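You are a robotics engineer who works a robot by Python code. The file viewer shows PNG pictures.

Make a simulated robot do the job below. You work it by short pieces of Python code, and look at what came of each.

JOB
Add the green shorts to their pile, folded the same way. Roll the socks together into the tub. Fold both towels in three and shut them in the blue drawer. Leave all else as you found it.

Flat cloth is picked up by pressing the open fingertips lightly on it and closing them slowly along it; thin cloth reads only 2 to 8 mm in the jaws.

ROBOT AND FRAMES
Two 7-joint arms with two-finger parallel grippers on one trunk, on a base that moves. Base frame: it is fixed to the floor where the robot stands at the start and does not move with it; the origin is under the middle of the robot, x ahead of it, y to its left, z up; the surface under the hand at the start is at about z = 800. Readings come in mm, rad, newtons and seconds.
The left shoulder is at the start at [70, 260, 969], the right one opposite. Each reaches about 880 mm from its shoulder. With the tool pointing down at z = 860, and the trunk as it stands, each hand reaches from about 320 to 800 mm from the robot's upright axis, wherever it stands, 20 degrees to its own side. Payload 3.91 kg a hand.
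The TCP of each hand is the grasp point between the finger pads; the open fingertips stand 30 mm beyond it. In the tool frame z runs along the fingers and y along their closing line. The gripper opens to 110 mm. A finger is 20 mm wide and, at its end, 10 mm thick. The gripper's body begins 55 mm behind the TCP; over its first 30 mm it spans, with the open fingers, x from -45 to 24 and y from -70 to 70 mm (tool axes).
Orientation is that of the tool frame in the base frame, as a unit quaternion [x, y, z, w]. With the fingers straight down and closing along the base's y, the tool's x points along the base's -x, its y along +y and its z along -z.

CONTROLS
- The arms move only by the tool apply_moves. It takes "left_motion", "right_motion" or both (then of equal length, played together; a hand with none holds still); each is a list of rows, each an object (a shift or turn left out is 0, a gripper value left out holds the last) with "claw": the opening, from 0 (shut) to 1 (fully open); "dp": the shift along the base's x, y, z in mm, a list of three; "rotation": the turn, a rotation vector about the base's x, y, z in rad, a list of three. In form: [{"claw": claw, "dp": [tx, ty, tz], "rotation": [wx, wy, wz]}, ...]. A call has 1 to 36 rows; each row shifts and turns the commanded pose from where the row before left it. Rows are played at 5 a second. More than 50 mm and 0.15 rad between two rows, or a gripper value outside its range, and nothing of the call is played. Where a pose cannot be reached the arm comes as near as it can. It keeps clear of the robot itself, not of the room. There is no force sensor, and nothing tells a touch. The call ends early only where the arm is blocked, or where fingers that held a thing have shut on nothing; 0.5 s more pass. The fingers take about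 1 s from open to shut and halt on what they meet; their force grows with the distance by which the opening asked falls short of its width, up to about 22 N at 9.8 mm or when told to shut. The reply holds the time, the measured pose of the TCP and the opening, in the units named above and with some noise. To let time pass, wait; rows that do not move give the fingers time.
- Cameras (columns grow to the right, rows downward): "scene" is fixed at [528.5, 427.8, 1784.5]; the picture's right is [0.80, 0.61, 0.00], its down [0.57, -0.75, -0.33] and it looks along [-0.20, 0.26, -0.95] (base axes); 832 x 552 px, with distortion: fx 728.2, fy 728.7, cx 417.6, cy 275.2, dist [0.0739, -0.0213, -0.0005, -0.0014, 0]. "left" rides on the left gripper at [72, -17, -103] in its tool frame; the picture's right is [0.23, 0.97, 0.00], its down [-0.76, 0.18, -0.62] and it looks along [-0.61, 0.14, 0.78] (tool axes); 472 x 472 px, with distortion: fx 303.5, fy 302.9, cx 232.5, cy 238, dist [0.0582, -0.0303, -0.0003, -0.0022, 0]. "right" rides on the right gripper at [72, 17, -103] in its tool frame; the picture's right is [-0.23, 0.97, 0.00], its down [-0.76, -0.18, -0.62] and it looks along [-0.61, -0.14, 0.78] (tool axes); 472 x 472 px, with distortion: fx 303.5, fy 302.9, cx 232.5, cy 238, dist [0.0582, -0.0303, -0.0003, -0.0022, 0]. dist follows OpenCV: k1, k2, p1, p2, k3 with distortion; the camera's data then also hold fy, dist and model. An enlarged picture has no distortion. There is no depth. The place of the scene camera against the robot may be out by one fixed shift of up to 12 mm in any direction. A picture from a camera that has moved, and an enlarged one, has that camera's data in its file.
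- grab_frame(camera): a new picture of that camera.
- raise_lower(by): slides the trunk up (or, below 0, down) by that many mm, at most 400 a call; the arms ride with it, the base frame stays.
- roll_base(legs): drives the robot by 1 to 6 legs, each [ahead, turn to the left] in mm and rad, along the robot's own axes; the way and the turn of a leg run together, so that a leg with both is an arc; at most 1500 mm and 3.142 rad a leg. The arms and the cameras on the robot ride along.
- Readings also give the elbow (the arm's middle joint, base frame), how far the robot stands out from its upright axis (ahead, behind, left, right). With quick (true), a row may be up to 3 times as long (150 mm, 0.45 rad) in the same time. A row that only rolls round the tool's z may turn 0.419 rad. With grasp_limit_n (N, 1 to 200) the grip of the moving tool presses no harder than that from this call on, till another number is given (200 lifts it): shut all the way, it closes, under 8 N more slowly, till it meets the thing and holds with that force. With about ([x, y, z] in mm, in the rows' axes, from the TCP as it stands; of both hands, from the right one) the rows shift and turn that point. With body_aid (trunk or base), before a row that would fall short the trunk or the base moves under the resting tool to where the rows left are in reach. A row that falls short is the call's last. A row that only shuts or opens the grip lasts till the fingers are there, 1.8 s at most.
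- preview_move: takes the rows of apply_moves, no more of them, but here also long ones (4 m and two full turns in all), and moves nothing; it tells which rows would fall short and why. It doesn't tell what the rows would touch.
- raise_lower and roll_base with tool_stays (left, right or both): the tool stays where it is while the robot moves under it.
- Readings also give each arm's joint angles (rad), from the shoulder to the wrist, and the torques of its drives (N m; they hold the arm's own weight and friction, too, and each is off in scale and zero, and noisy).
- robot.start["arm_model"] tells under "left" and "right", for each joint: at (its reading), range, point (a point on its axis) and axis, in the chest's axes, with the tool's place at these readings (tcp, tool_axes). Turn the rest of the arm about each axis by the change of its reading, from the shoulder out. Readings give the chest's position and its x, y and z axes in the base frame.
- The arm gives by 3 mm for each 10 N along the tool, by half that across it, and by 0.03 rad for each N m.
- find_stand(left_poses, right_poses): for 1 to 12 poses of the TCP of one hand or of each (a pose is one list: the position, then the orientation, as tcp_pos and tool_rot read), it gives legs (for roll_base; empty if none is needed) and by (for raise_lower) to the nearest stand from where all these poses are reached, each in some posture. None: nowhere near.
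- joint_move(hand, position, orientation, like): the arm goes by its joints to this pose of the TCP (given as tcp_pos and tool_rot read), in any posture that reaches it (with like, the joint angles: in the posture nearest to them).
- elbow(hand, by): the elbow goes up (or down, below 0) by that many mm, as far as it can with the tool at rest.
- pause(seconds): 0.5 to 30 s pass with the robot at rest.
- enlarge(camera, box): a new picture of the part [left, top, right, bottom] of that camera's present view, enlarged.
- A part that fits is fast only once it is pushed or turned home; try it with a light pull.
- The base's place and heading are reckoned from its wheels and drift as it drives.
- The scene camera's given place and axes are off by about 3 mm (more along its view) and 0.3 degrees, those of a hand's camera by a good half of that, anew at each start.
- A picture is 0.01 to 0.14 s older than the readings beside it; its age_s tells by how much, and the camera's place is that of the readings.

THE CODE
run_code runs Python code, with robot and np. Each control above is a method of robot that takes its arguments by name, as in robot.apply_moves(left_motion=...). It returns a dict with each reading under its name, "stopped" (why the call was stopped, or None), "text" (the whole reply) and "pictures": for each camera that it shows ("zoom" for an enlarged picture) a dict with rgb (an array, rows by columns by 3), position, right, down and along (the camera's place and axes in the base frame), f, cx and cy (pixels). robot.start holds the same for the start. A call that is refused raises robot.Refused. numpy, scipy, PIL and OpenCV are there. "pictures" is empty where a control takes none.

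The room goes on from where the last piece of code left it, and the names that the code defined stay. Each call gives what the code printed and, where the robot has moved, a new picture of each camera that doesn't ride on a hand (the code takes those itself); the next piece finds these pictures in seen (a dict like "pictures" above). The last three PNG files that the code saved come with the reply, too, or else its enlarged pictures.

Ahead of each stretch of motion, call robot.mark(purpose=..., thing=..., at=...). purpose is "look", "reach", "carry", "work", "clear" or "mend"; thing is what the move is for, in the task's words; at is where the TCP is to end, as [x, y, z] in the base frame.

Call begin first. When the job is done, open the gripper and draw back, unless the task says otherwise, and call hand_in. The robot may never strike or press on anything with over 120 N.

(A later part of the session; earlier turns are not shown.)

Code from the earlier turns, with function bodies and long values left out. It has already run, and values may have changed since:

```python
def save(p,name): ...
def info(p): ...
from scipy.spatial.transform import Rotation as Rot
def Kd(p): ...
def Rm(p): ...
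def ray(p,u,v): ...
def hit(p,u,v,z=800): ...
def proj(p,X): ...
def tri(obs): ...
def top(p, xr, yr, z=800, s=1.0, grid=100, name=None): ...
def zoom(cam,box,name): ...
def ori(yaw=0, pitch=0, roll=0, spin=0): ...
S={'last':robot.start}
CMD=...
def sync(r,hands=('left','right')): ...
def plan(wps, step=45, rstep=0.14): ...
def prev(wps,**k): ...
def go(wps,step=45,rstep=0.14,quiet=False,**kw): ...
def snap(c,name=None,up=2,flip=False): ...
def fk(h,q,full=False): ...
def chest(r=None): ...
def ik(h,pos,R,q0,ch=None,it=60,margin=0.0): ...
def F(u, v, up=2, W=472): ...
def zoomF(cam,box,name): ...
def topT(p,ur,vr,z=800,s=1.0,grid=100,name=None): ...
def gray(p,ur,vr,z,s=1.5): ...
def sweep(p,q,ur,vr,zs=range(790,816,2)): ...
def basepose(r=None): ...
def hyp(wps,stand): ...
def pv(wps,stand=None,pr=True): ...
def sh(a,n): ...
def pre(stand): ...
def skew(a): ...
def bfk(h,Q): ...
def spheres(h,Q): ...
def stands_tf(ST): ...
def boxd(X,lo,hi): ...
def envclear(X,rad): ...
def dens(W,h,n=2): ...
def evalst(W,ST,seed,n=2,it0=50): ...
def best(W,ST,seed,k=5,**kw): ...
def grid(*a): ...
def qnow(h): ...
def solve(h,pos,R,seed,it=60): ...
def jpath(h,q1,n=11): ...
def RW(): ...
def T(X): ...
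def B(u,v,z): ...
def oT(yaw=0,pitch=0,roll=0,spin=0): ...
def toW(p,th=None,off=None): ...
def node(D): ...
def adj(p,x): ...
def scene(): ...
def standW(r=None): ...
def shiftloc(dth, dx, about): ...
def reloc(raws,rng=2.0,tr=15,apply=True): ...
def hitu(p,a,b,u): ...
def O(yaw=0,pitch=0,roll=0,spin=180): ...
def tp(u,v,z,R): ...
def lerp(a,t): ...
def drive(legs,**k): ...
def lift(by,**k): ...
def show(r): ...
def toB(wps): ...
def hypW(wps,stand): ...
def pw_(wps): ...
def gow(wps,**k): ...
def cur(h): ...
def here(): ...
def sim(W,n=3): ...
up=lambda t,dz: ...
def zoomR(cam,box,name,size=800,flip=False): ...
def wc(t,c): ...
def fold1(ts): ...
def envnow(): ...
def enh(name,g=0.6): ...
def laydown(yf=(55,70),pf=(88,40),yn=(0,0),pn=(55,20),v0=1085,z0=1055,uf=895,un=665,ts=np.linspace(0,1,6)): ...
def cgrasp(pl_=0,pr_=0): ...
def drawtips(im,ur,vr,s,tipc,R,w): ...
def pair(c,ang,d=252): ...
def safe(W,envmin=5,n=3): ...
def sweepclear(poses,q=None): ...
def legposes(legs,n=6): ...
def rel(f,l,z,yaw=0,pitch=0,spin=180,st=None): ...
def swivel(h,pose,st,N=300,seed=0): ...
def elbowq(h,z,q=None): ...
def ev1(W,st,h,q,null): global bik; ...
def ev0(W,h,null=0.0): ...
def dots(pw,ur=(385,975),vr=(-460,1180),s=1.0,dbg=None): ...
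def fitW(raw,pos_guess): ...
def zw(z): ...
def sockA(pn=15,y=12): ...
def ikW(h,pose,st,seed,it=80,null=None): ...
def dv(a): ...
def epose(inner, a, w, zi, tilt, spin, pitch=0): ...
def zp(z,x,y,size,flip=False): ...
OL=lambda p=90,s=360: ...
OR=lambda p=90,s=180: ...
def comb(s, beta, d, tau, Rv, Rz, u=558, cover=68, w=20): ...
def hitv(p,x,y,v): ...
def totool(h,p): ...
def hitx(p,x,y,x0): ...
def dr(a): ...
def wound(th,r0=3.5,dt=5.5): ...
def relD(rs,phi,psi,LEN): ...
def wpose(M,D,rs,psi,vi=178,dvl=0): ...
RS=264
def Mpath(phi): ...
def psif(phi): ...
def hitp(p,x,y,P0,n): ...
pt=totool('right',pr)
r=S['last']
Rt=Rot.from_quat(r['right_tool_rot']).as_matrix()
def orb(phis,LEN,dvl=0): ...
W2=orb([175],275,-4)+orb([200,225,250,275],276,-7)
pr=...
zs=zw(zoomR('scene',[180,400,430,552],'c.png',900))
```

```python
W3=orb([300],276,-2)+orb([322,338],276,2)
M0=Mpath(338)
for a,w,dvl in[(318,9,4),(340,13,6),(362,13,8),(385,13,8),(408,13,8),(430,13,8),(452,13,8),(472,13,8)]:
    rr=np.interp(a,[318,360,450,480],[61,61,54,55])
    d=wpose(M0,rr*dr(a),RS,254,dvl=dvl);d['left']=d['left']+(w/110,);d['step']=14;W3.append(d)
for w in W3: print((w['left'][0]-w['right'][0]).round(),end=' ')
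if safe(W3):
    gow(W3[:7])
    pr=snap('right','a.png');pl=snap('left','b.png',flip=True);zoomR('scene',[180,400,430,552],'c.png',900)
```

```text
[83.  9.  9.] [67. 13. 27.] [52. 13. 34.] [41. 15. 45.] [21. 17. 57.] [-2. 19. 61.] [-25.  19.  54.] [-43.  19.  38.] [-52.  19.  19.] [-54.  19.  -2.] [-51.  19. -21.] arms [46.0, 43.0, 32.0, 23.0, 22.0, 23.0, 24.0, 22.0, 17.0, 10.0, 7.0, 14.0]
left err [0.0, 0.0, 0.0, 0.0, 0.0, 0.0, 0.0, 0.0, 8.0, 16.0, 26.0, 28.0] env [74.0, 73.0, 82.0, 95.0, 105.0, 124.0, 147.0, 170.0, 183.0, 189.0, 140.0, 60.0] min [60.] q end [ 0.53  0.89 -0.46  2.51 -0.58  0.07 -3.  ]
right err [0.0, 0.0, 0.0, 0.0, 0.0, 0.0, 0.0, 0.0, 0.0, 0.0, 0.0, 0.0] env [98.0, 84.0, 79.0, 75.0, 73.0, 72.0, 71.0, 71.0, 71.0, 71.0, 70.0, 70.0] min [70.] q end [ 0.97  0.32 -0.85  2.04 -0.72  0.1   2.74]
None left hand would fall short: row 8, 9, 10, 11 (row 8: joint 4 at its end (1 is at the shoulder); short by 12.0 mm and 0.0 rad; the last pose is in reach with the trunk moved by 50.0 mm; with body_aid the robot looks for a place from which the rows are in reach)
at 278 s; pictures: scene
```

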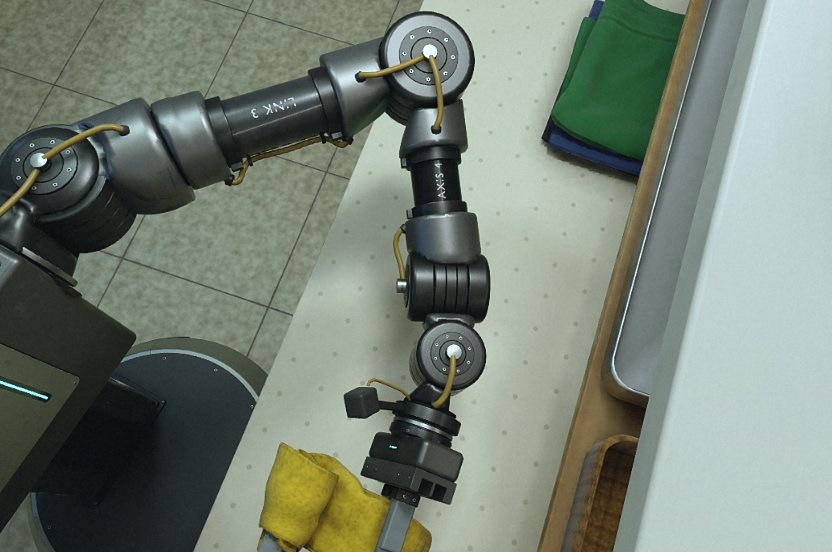

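```python
def wp3(D,M,vi,dvl,psi,w=None):
    d=wpose(np.array(M,float),np.array(D,float),RS,psi,vi=vi,dvl=dvl);d['step']=16
    if w: d['left']=d['left']+(w/110,)
    return d
W3=[wp3((83,9),(522,1054),180,-2,250),wp3((67,27),(526,1052),184,2,250),wp3((52,34),(530,1052),188,2,250)]
for a,w,dvl in[(318,10,4),(340,13,6),(362,13,8),(385,13,8),(408,13,8),(430,13,8),(452,13,8),(472,13,8)]:
    rr=np.interp(a,[318,360,450,480],[61,61,54,55]);W3.append(wp3(rr*dr(a),(np.interp(a,[318,430],[535,572]),1052),np.interp(a,[318,430],[192,215]),dvl,250,w))
if safe(W3):
    gow(W3[:7])
    pr=snap('right','a.png');pl=snap('left','b.png',flip=True);zoomR('scene',[180,380,430,552],'c.png',900)
```

```text
arms [46.0, 42.0, 32.0, 23.0, 22.0, 23.0, 24.0, 22.0, 20.0, 19.0, 17.0, 18.0]
left err [0.0, 0.0, 0.0, 0.0, 0.0, 0.0, 0.0, 0.0, 0.0, 0.0, 0.0, 1.0] env [74.0, 69.0, 74.0, 83.0, 87.0, 99.0, 115.0, 131.0, 142.0, 147.0, 154.0, 47.0] min [47.] q end [ 0.48  0.84 -0.23  2.36 -0.76  0.28 -3.  ]
right err [0.0, 0.0, 0.0, 0.0, 0.0, 0.0, 0.0, 0.0, 0.0, 0.0, 0.0, 0.0] env [98.0, 86.0, 80.0, 78.0, 77.0, 77.0, 79.0, 81.0, 83.0, 86.0, 86.0, 86.0] min [77.] q end [ 1.04  0.2  -0.88  1.8  -0.73  0.16  2.64]
None every row is in reach
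t 281.2 stopped: None chest z 1110.3
  left tip [ 533.   227.6 1106.6] z [ 0. -1.  0.] y [-0.34 -0.   -0.94] w 13.4 elb [ 427.  739. 1131.] q [ 1.74  1.19 -1.81  2.37  0.1   0.24 -2.81]
  right tip [ 555.9  268.5 1053.6] z [ 0.    1.   -0.01] y [-0.1   0.01  0.99] w 4.0 elb [ 447. -215.  957.] q [ 1.1   0.28 -1.02  1.88 -0.59  0.16  2.73]
pic 110 right [ 410.  277. 1063.]
pic 111 left [ 328.  487. 1147.]
at 282 s; pictures: scene, a.png, b.png, c.png
```

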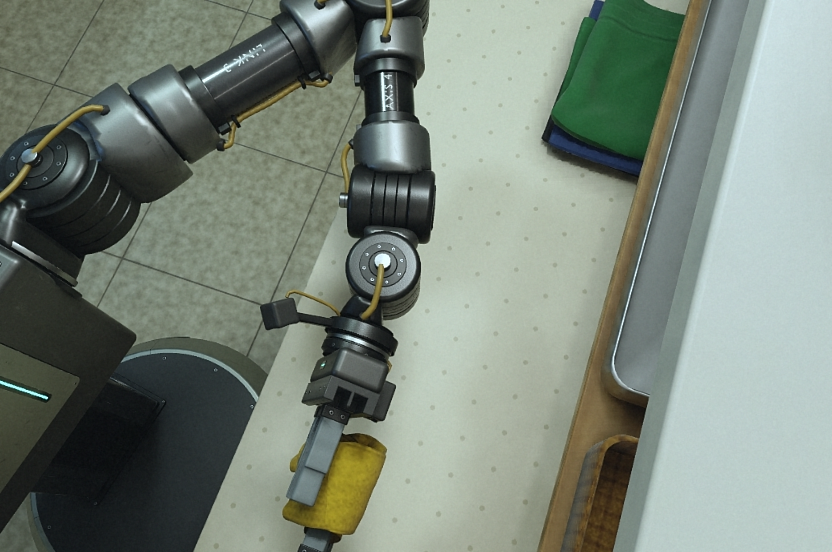

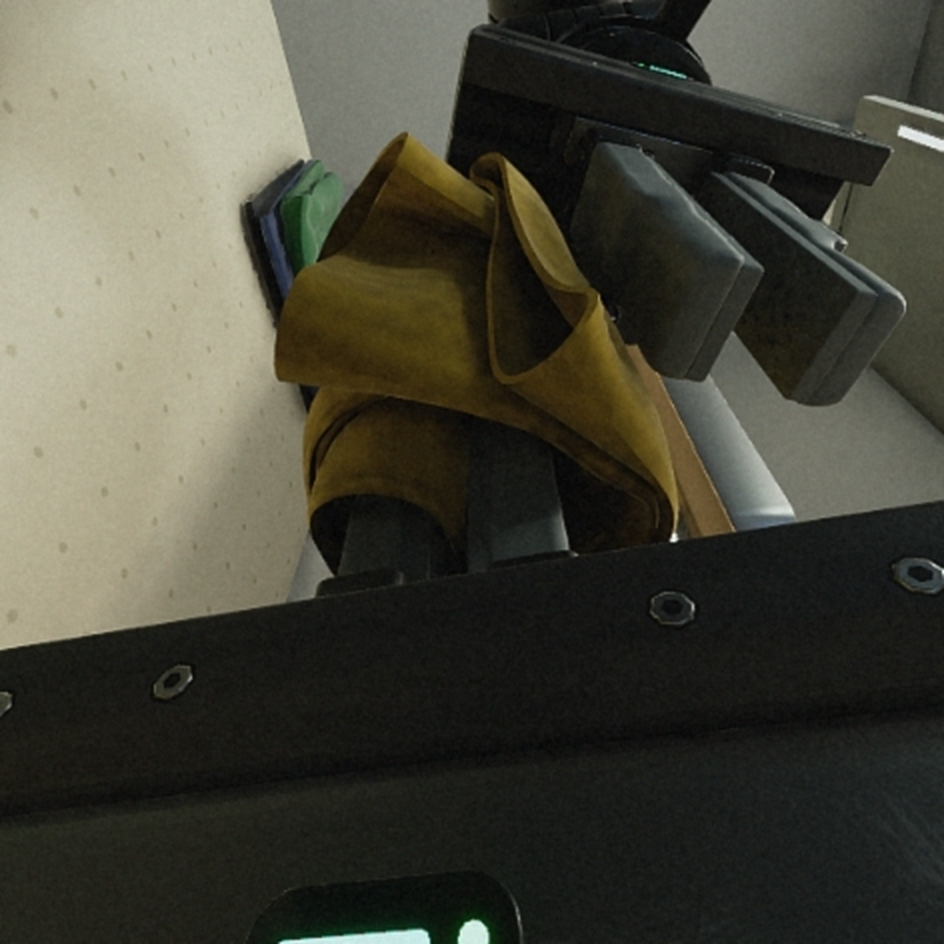

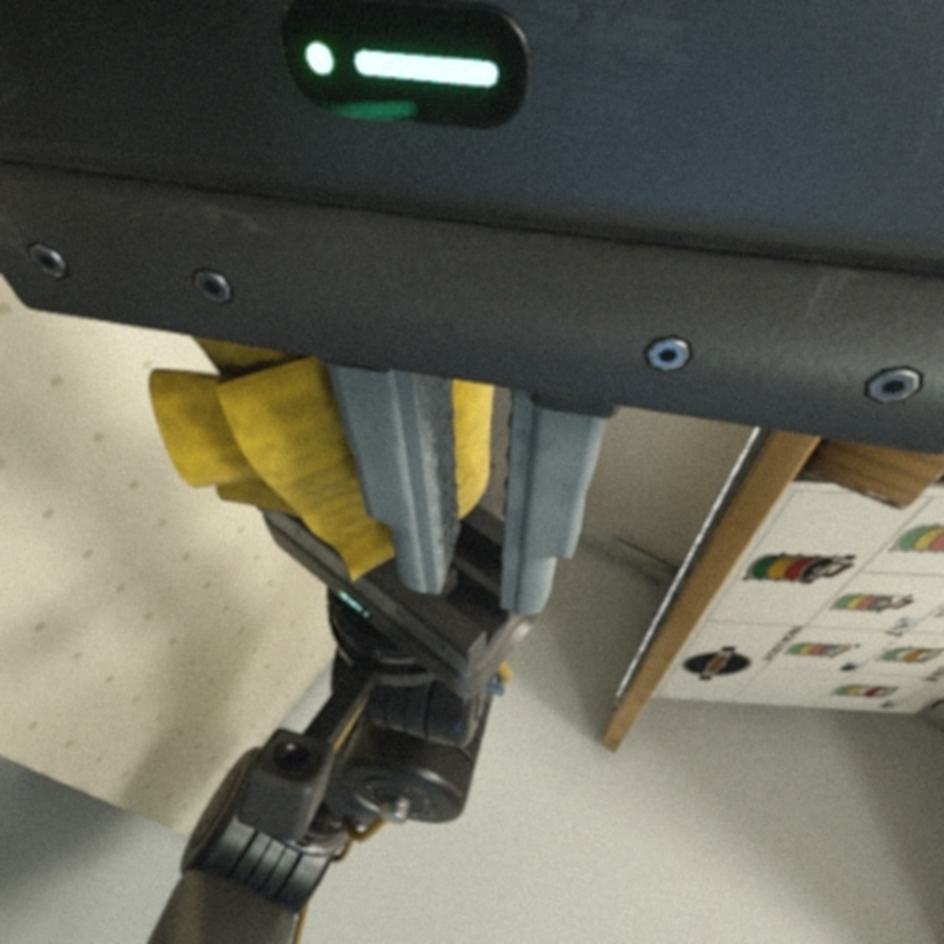

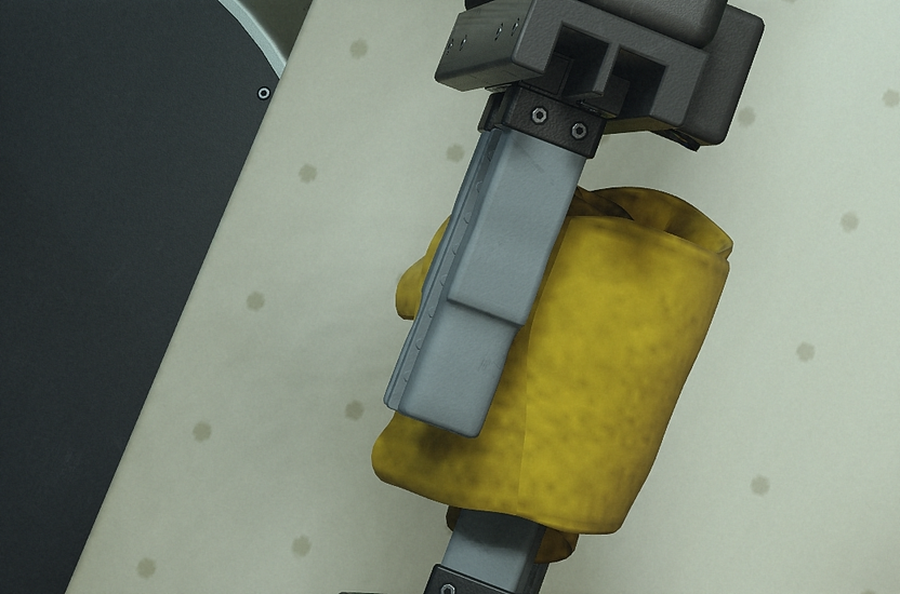

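```python
MC=np.array([556,1053.]);vR=268
def Rp(rs,v=vR): return tp(MC[0],v,MC[1],OR(90,180-rs))
Wt=[dict(left=tp(530,275,1114,OL(90,360-247))+(.15,),right=Rp(RS)),dict(left=tp(535,322,1100,OL(90,360-228))+(.4,),right=Rp(RS-22)),dict(left=tp(553,325,1054,OL(90,360-180))+(.92,),right=Rp(RS-84))]
if safe(Wt):
    robot.mark(purpose='reach',thing='socks',at=B(553,301,1053).tolist())
    gow(Wt)
    pr=snap('right','a.png');pl=snap('left','b.png');zoomR('scene',[200,380,450,552],'c.png',900)
```

```text
arms [22.0, 43.0, 68.0, 57.0]
left err [0.0, 0.0, 0.0, 0.0] env [131.0, 131.0, 119.0, 127.0] min [114.] q end [ 1.46  1.4  -1.66  2.21  0.05  0.61 -1.73]
right err [0.0, 0.0, 0.0, 0.0] env [105.0, 94.0, 104.0, 113.0] min [94.] q end [ 1.19  0.33 -1.18  1.9  -0.41  0.18  1.31]
None every row is in reach
t 285.0 stopped: None chest z 1111.0
  left tip [ 553.4  325.6 1054.9] z [-0. -1.  0.] y [-1.  0. -0.] w 101.6 elb [ 355.  780. 1105.] q [ 1.58  1.41 -1.8   2.21  0.09  0.62 -1.73]
  right tip [ 555.3  268.2 1054.9] z [0. 1. 0.] y [-1.  0.  0.] w 4.0 elb [ 452. -233.  989.] q [ 1.2   0.33 -1.2   1.9  -0.39  0.18  1.32]
pic 112 right [462. 294. 982.]
pic 113 left [ 392.  612. 1127.]
at 285 s; pictures: scene, a.png, b.png, c.png
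```

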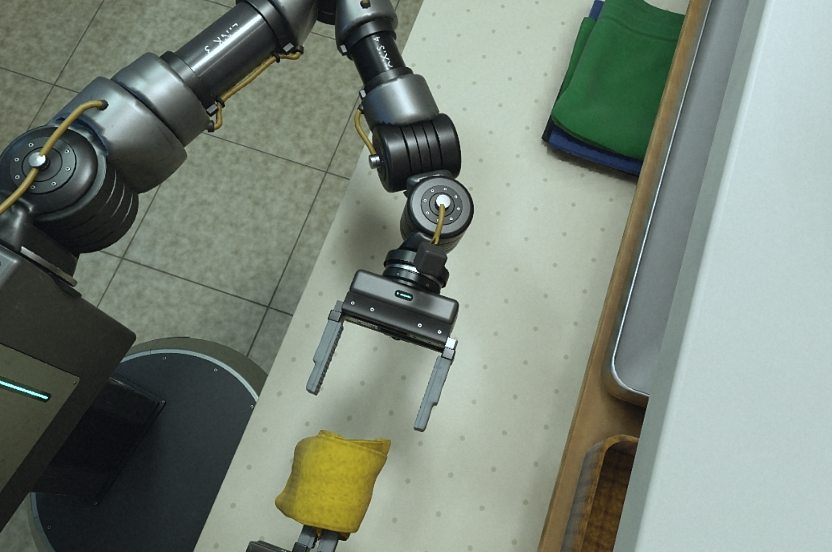

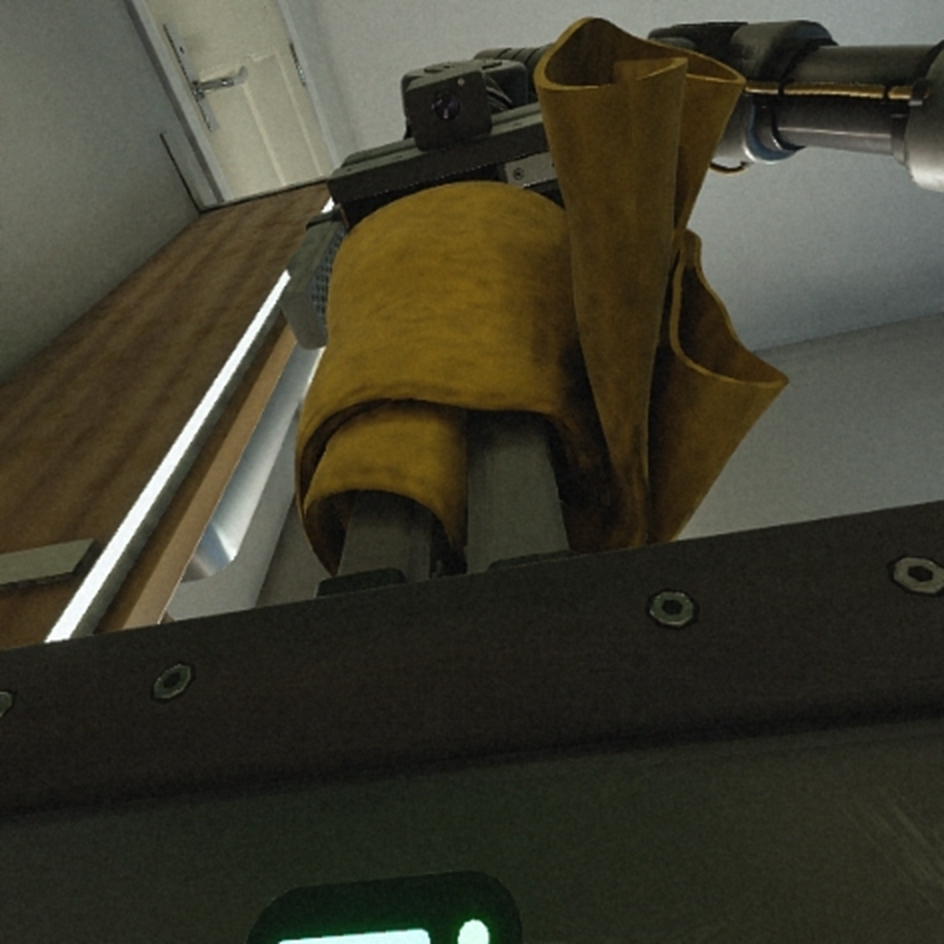

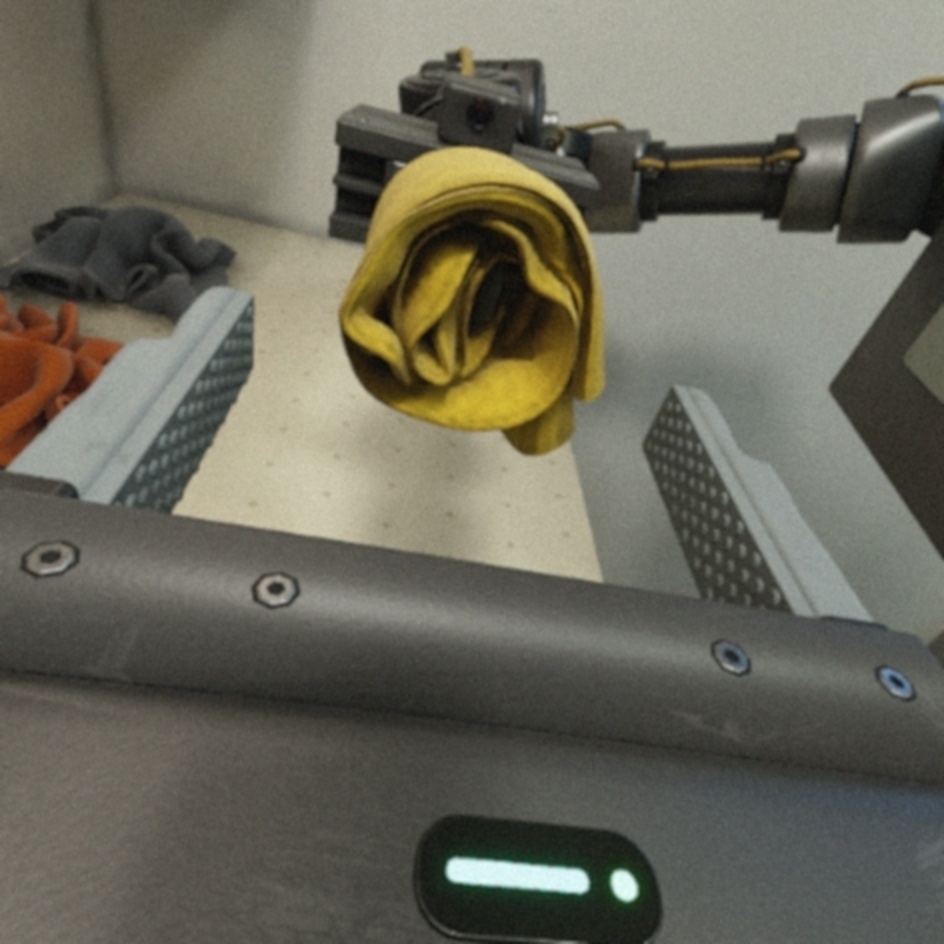

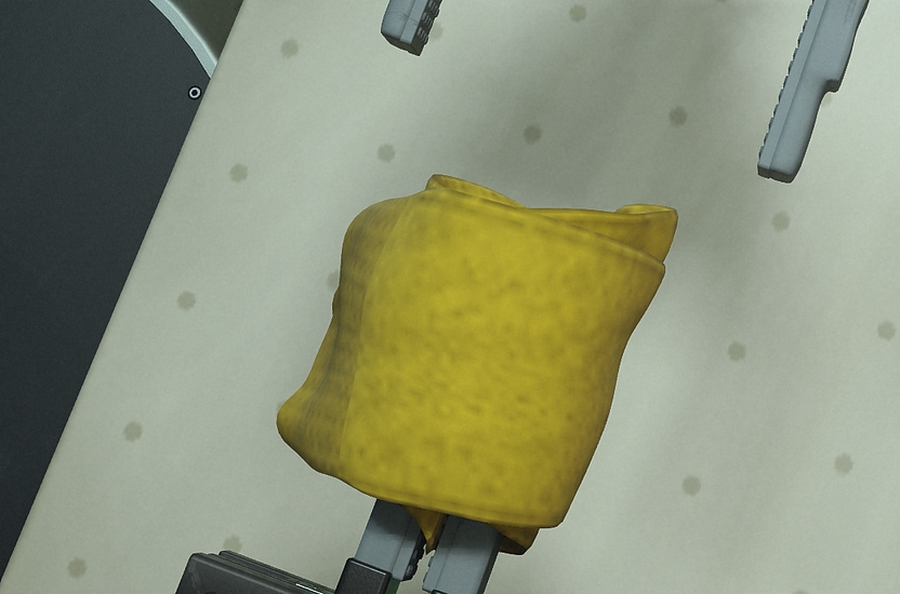

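```python
zs=zw(zoomR('scene',[200,380,450,552],'c.png',900))
top(zs,(480,640),(180,350),1060,5,grid=10,name='a.png')
zoomR('left',[160,60,330,240],'b.png',800)
```

```text
at 285 s; pictures: c.png, a.png, b.png
```

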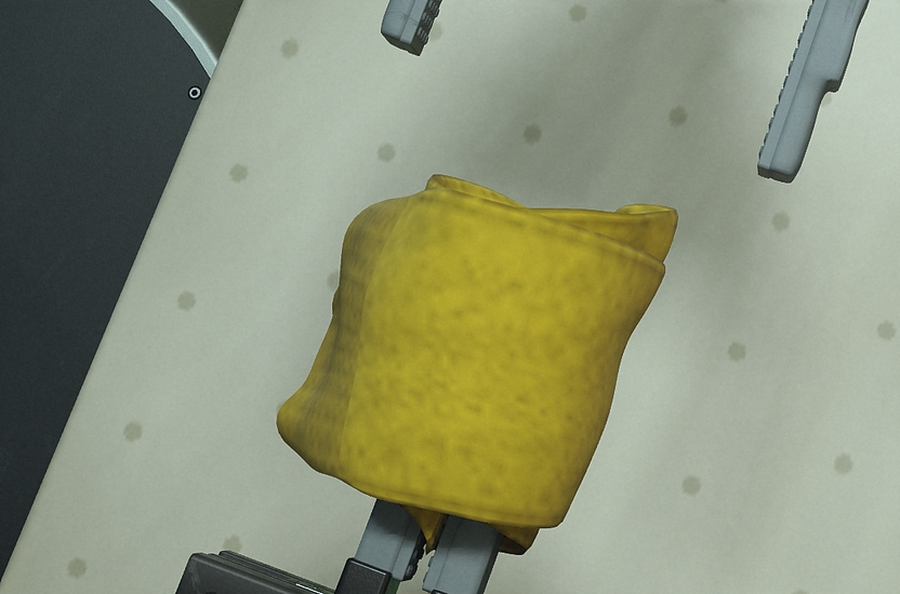

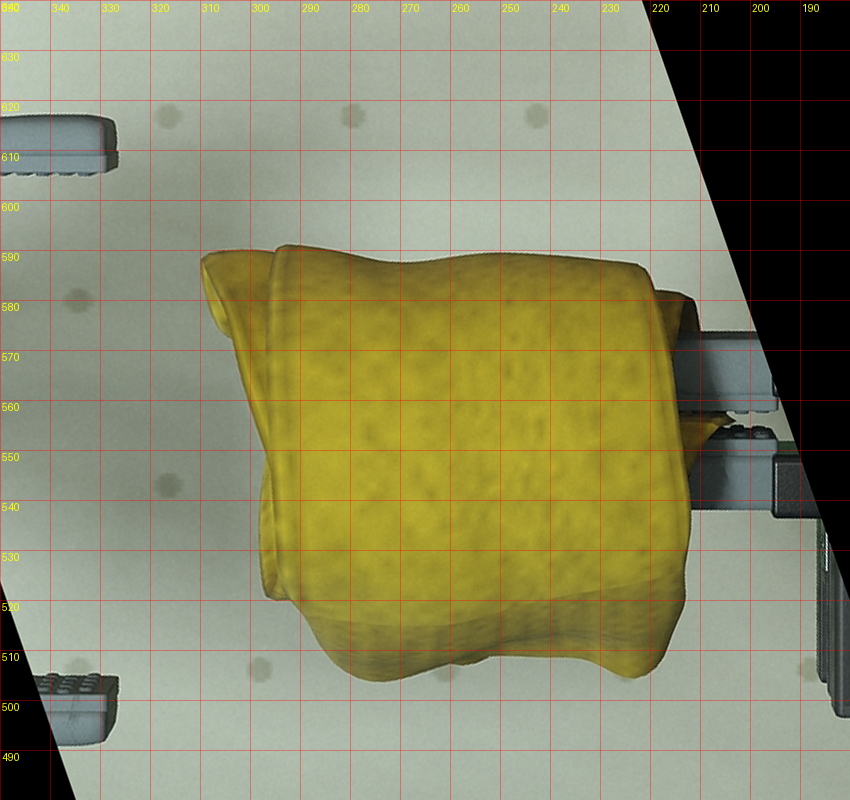

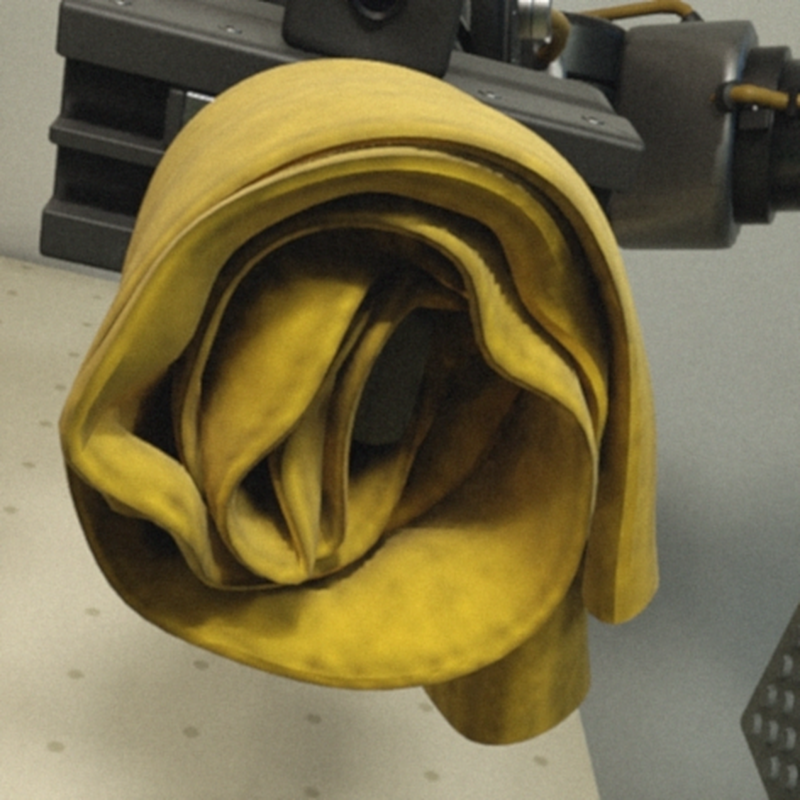

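```python
Wt=[dict(left=tp(551,300,1053,OL(90,180))+(1.,),n=2),dict(left=tp(551,271,1053,OL(90,180)),n=2),dict(left=tp(553,271,1053,OL(90,180))+(0.,),n=8)]
if safe(Wt):
    gow(Wt,grasp_limit_n=10)
    pr=snap('right','a.png');pl=snap('left','b.png');zoomR('scene',[200,380,450,552],'c.png',900)
```

```text
arms [57.0, 32.0, 3.0, 3.0]
left err [0.0, 0.0, 0.0, 0.0] env [127.0, 129.0, 129.0, 127.0] min [127.] q end [ 1.41  1.27 -1.59  2.25  0.04  0.44 -1.73]
None every row is in reach
t 292.2 stopped: None chest z 1110.2
  left tip [ 554.4  273.5 1053.4] z [ 0.01 -1.    0.01] y [-1.   -0.01  0.  ] w 31.5 elb [ 399.  757. 1107.] q [ 1.61  1.28 -1.86  2.26  0.13  0.44 -1.73]
  right tip [ 554.5  267.4 1054.3] z [-0.  1.  0.] y [-1.   -0.    0.01] w 4.0 elb [ 452. -234.  988.] q [ 1.2   0.33 -1.19  1.9  -0.4   0.18  1.32]
pic 114 right [463. 293. 982.]
pic 115 left [ 409.  563. 1125.]
at 292 s; pictures: scene, a.png, b.png, c.png
```

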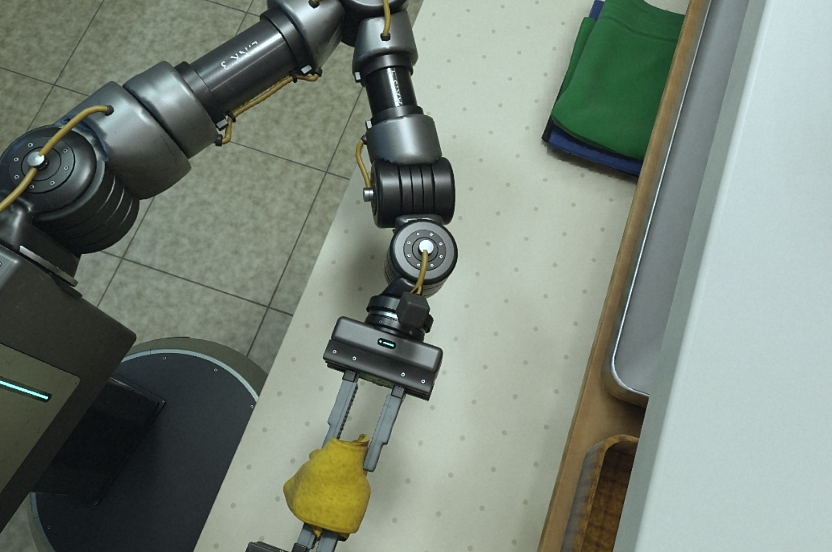

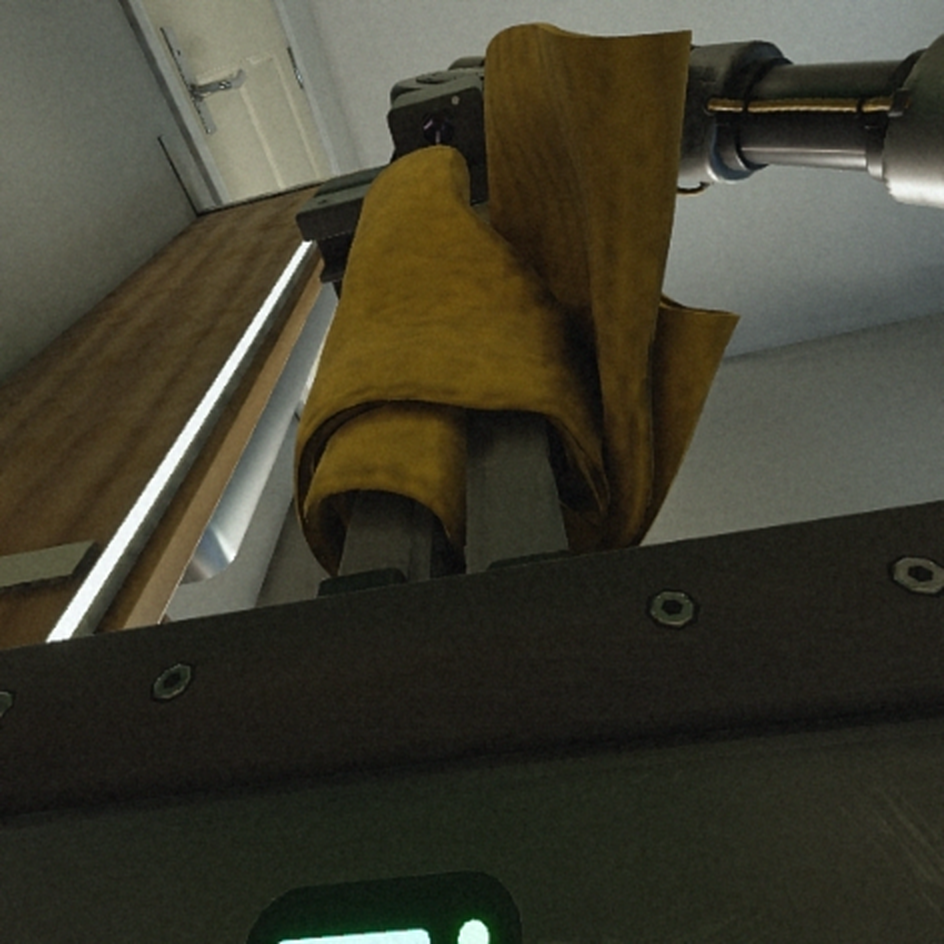

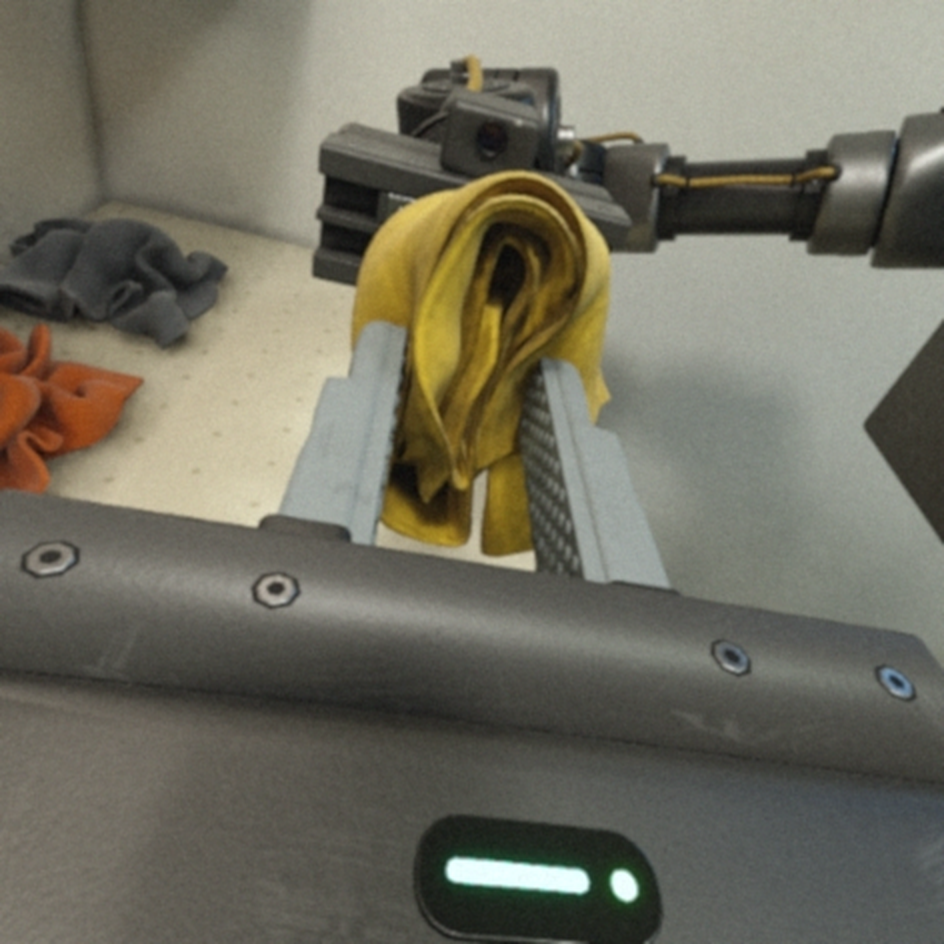

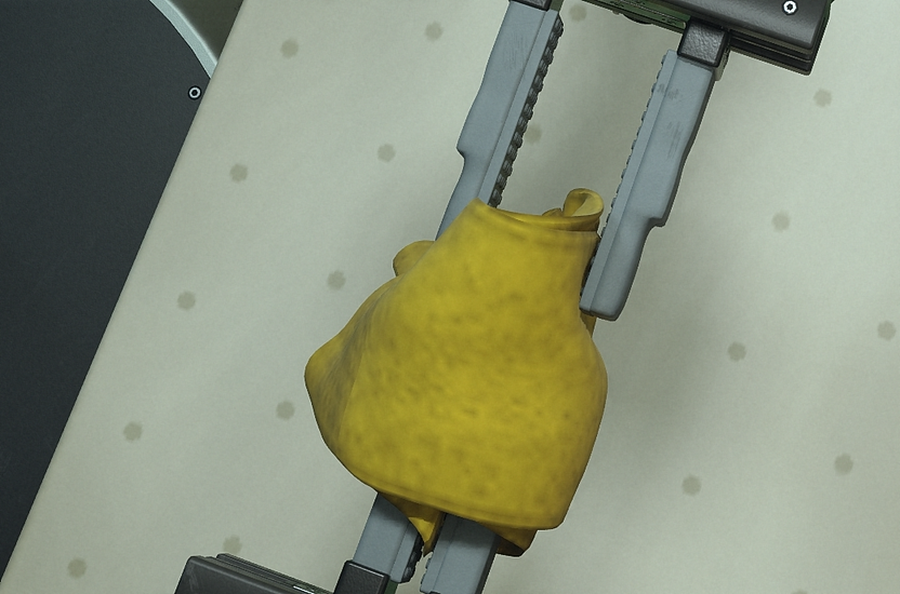

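```python
robot.mark(purpose='clear',thing='socks',at=B(556,160,1053).tolist())
Wt=[dict(right=Rp(180,265)+(.11,)),dict(right=Rp(180,261)),dict(right=Rp(180,255)),dict(right=Rp(180,245),n=2),dict(right=Rp(180,190),n=5)]
gow(Wt)
pr=snap('right','a.png');pl=snap('left','b.png');zoomR('scene',[200,380,450,552],'c.png',900)
```

```text
!! time_s: 294.2
left_tcp_pos: [425.1, 457.8, 1053.3]
left_tool_rot: [0.573, -0.413, 0.575, 0.413]
left_grip_width: 0.0
left_joint angles: [1.613, 1.281, -1.854, 2.262, 0.131, 0.438, -1.733]
left_joint torques: [12.89, 1.05, 7.16, 1.36, 2.03, 0.29, -0.12]
left_elbow: [137.0, 842.0, 1107.0]
right_tcp_pos: [461.9, 350.4, 1053.8]
right_tool_rot: [-0.572, 0.416, 0.574, 0.413]
right_grip_width: 10.5
right_joint angles: [1.185, 0.449, -1.157, 1.944, -0.412, 0.258, 1.332]
right_joint torques: [19.04, 0.1, 8.94, 2.16, 2.14, 0.29, 0.03]
right_elbow: [489.0, -128.0, 989.0]
right joints allow a turn about the tool's z of: [1.745, -4.538]
trunk travel left (down, up): [-620.0, 320.0]
robot x, y, heading: [28.2, 204.0, 0.164]
stands out: [530.0, 280.0, 690.0, 470.0]
chest position: [29.4, 202.6, 1110.2]
chest axes: [[0.9875, 0.1574, -0.0002], [-0.1574, 0.9875, 0.0002], [0.0002, -0.0001, 1.0]]
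stopped in row 8 (left hand): the held thing left the tool; the commanded pose is now the measured one
t 294.2 stopped: stopped in row 8 (left hand): the held thing left the tool; the commanded pose is now the measured one chest z 1110.2
  left tip [ 553.5  272.  1053.4] z [ 0. -1.  0.] y [-1. -0. -0.] w 0.0 elb [ 400.  757. 1107.] q [ 1.61  1.28 -1.85  2.26  0.13  0.44 -1.73]
  right tip [ 554.6  218.5 1053.8] z [ 0.  1. -0.] y [-1.    0.    0.01] w 10.5 elb [ 430. -274.  989.] q [ 1.18  0.45 -1.16  1.94 -0.41  0.26  1.33]
pic 116 right [478. 246. 981.]
pic 117 left [ 409.  561. 1125.]
at 295 s; pictures: scene, a.png, b.png, c.png
```

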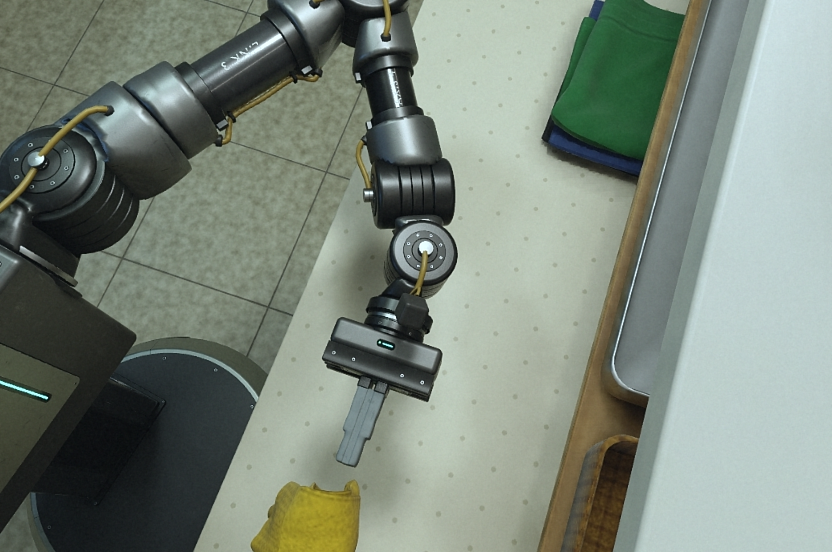

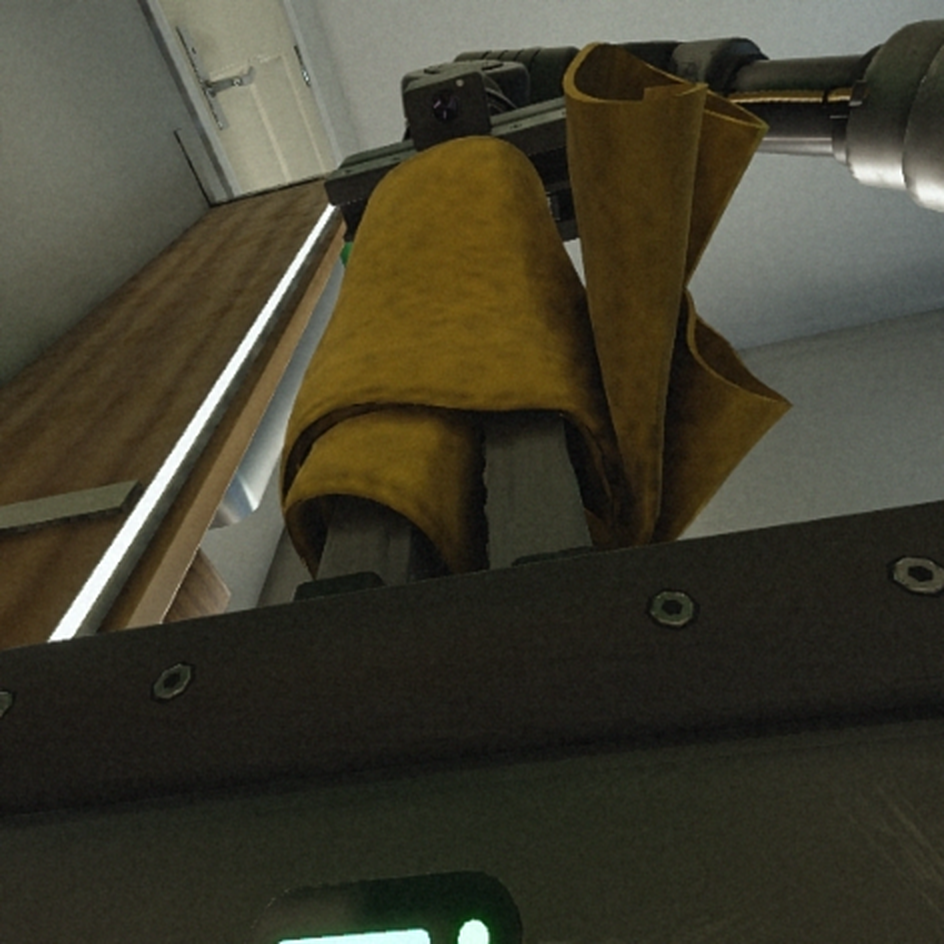

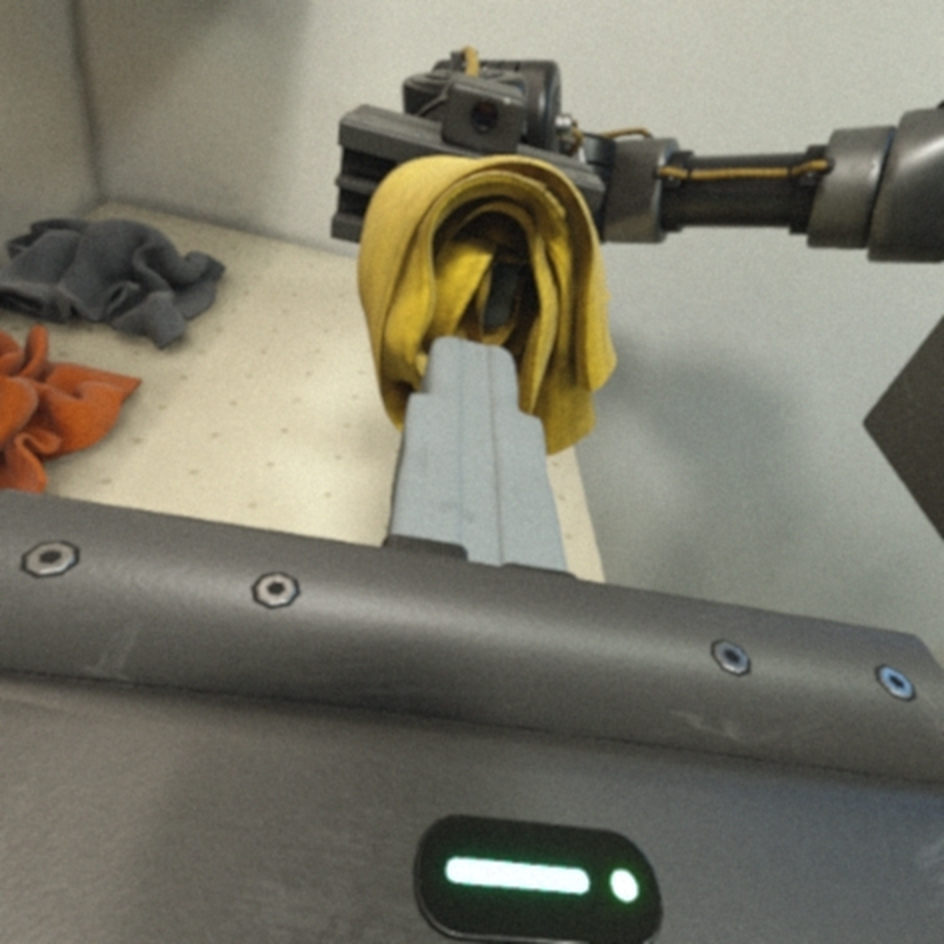

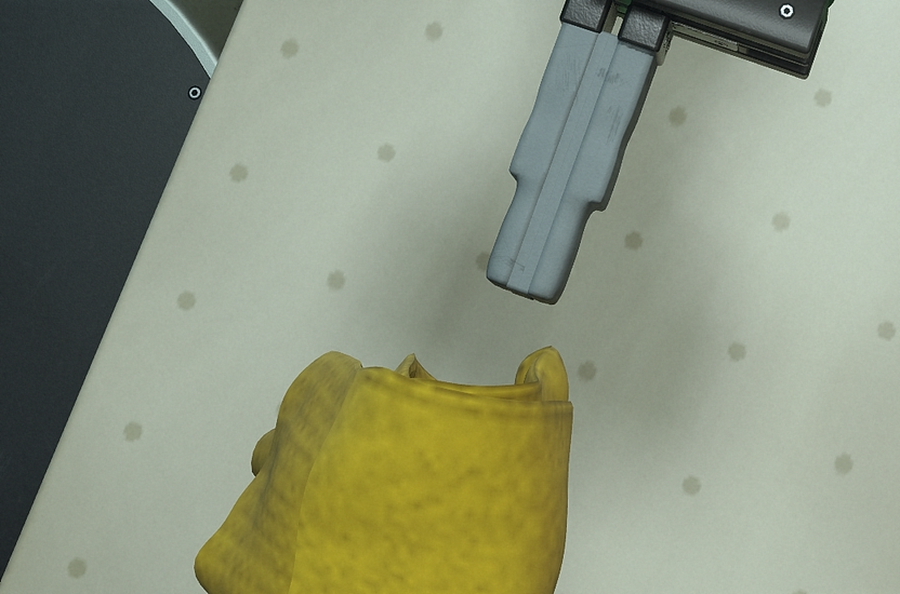

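```python
sync(S['last']);CMD['left'][2]=0.;CMD['right'][2]=.11
robot.mark(purpose='mend',thing='socks',at=B(556,238,1053).tolist())
Wt=[dict(left=tp(553,279,1056,OL(90,180))+(1.,),right=Rp(180,222)+(0.,),n=6),dict(right=Rp(180,268),n=4)]
if safe(Wt):
    gow(Wt,grasp_limit_n=200)
    pr=snap('right','a.png');pl=snap('left','b.png')
    zs=zw(zoomR('scene',[200,380,450,552],'d.png',900));top(zs,(480,640),(180,350),1060,5,grid=10,name='c.png')
```

```text
arms [54.0, 57.0, 11.0]
left err [0.0, 0.0, 0.0] env [127.0, 125.0, 125.0] min [125.] q end [ 1.48  1.29 -1.67  2.25  0.06  0.46 -1.72]
right err [0.0, 0.0, 0.0] env [114.0, 113.0, 113.0] min [113.] q end [ 1.22  0.34 -1.22  1.9  -0.37  0.19  1.32]
None every row is in reach
t 297.3 stopped: None chest z 1110.2
  left tip [ 553.1  279.7 1056.5] z [ 0. -1.  0.] y [-1. -0. -0.] w 110.0 elb [ 393.  762. 1108.] q [ 1.62  1.3  -1.85  2.26  0.12  0.46 -1.72]
  right tip [ 555.9  268.5 1053.3] z [0. 1. 0.] y [-1.  0. -0.] w 4.2 elb [ 451. -232.  985.] q [ 1.19  0.32 -1.18  1.89 -0.41  0.18  1.3 ]
pic 118 right [464. 294. 980.]
pic 119 left [ 406.  568. 1129.]
at 298 s; pictures: scene, b.png, d.png, c.png
```

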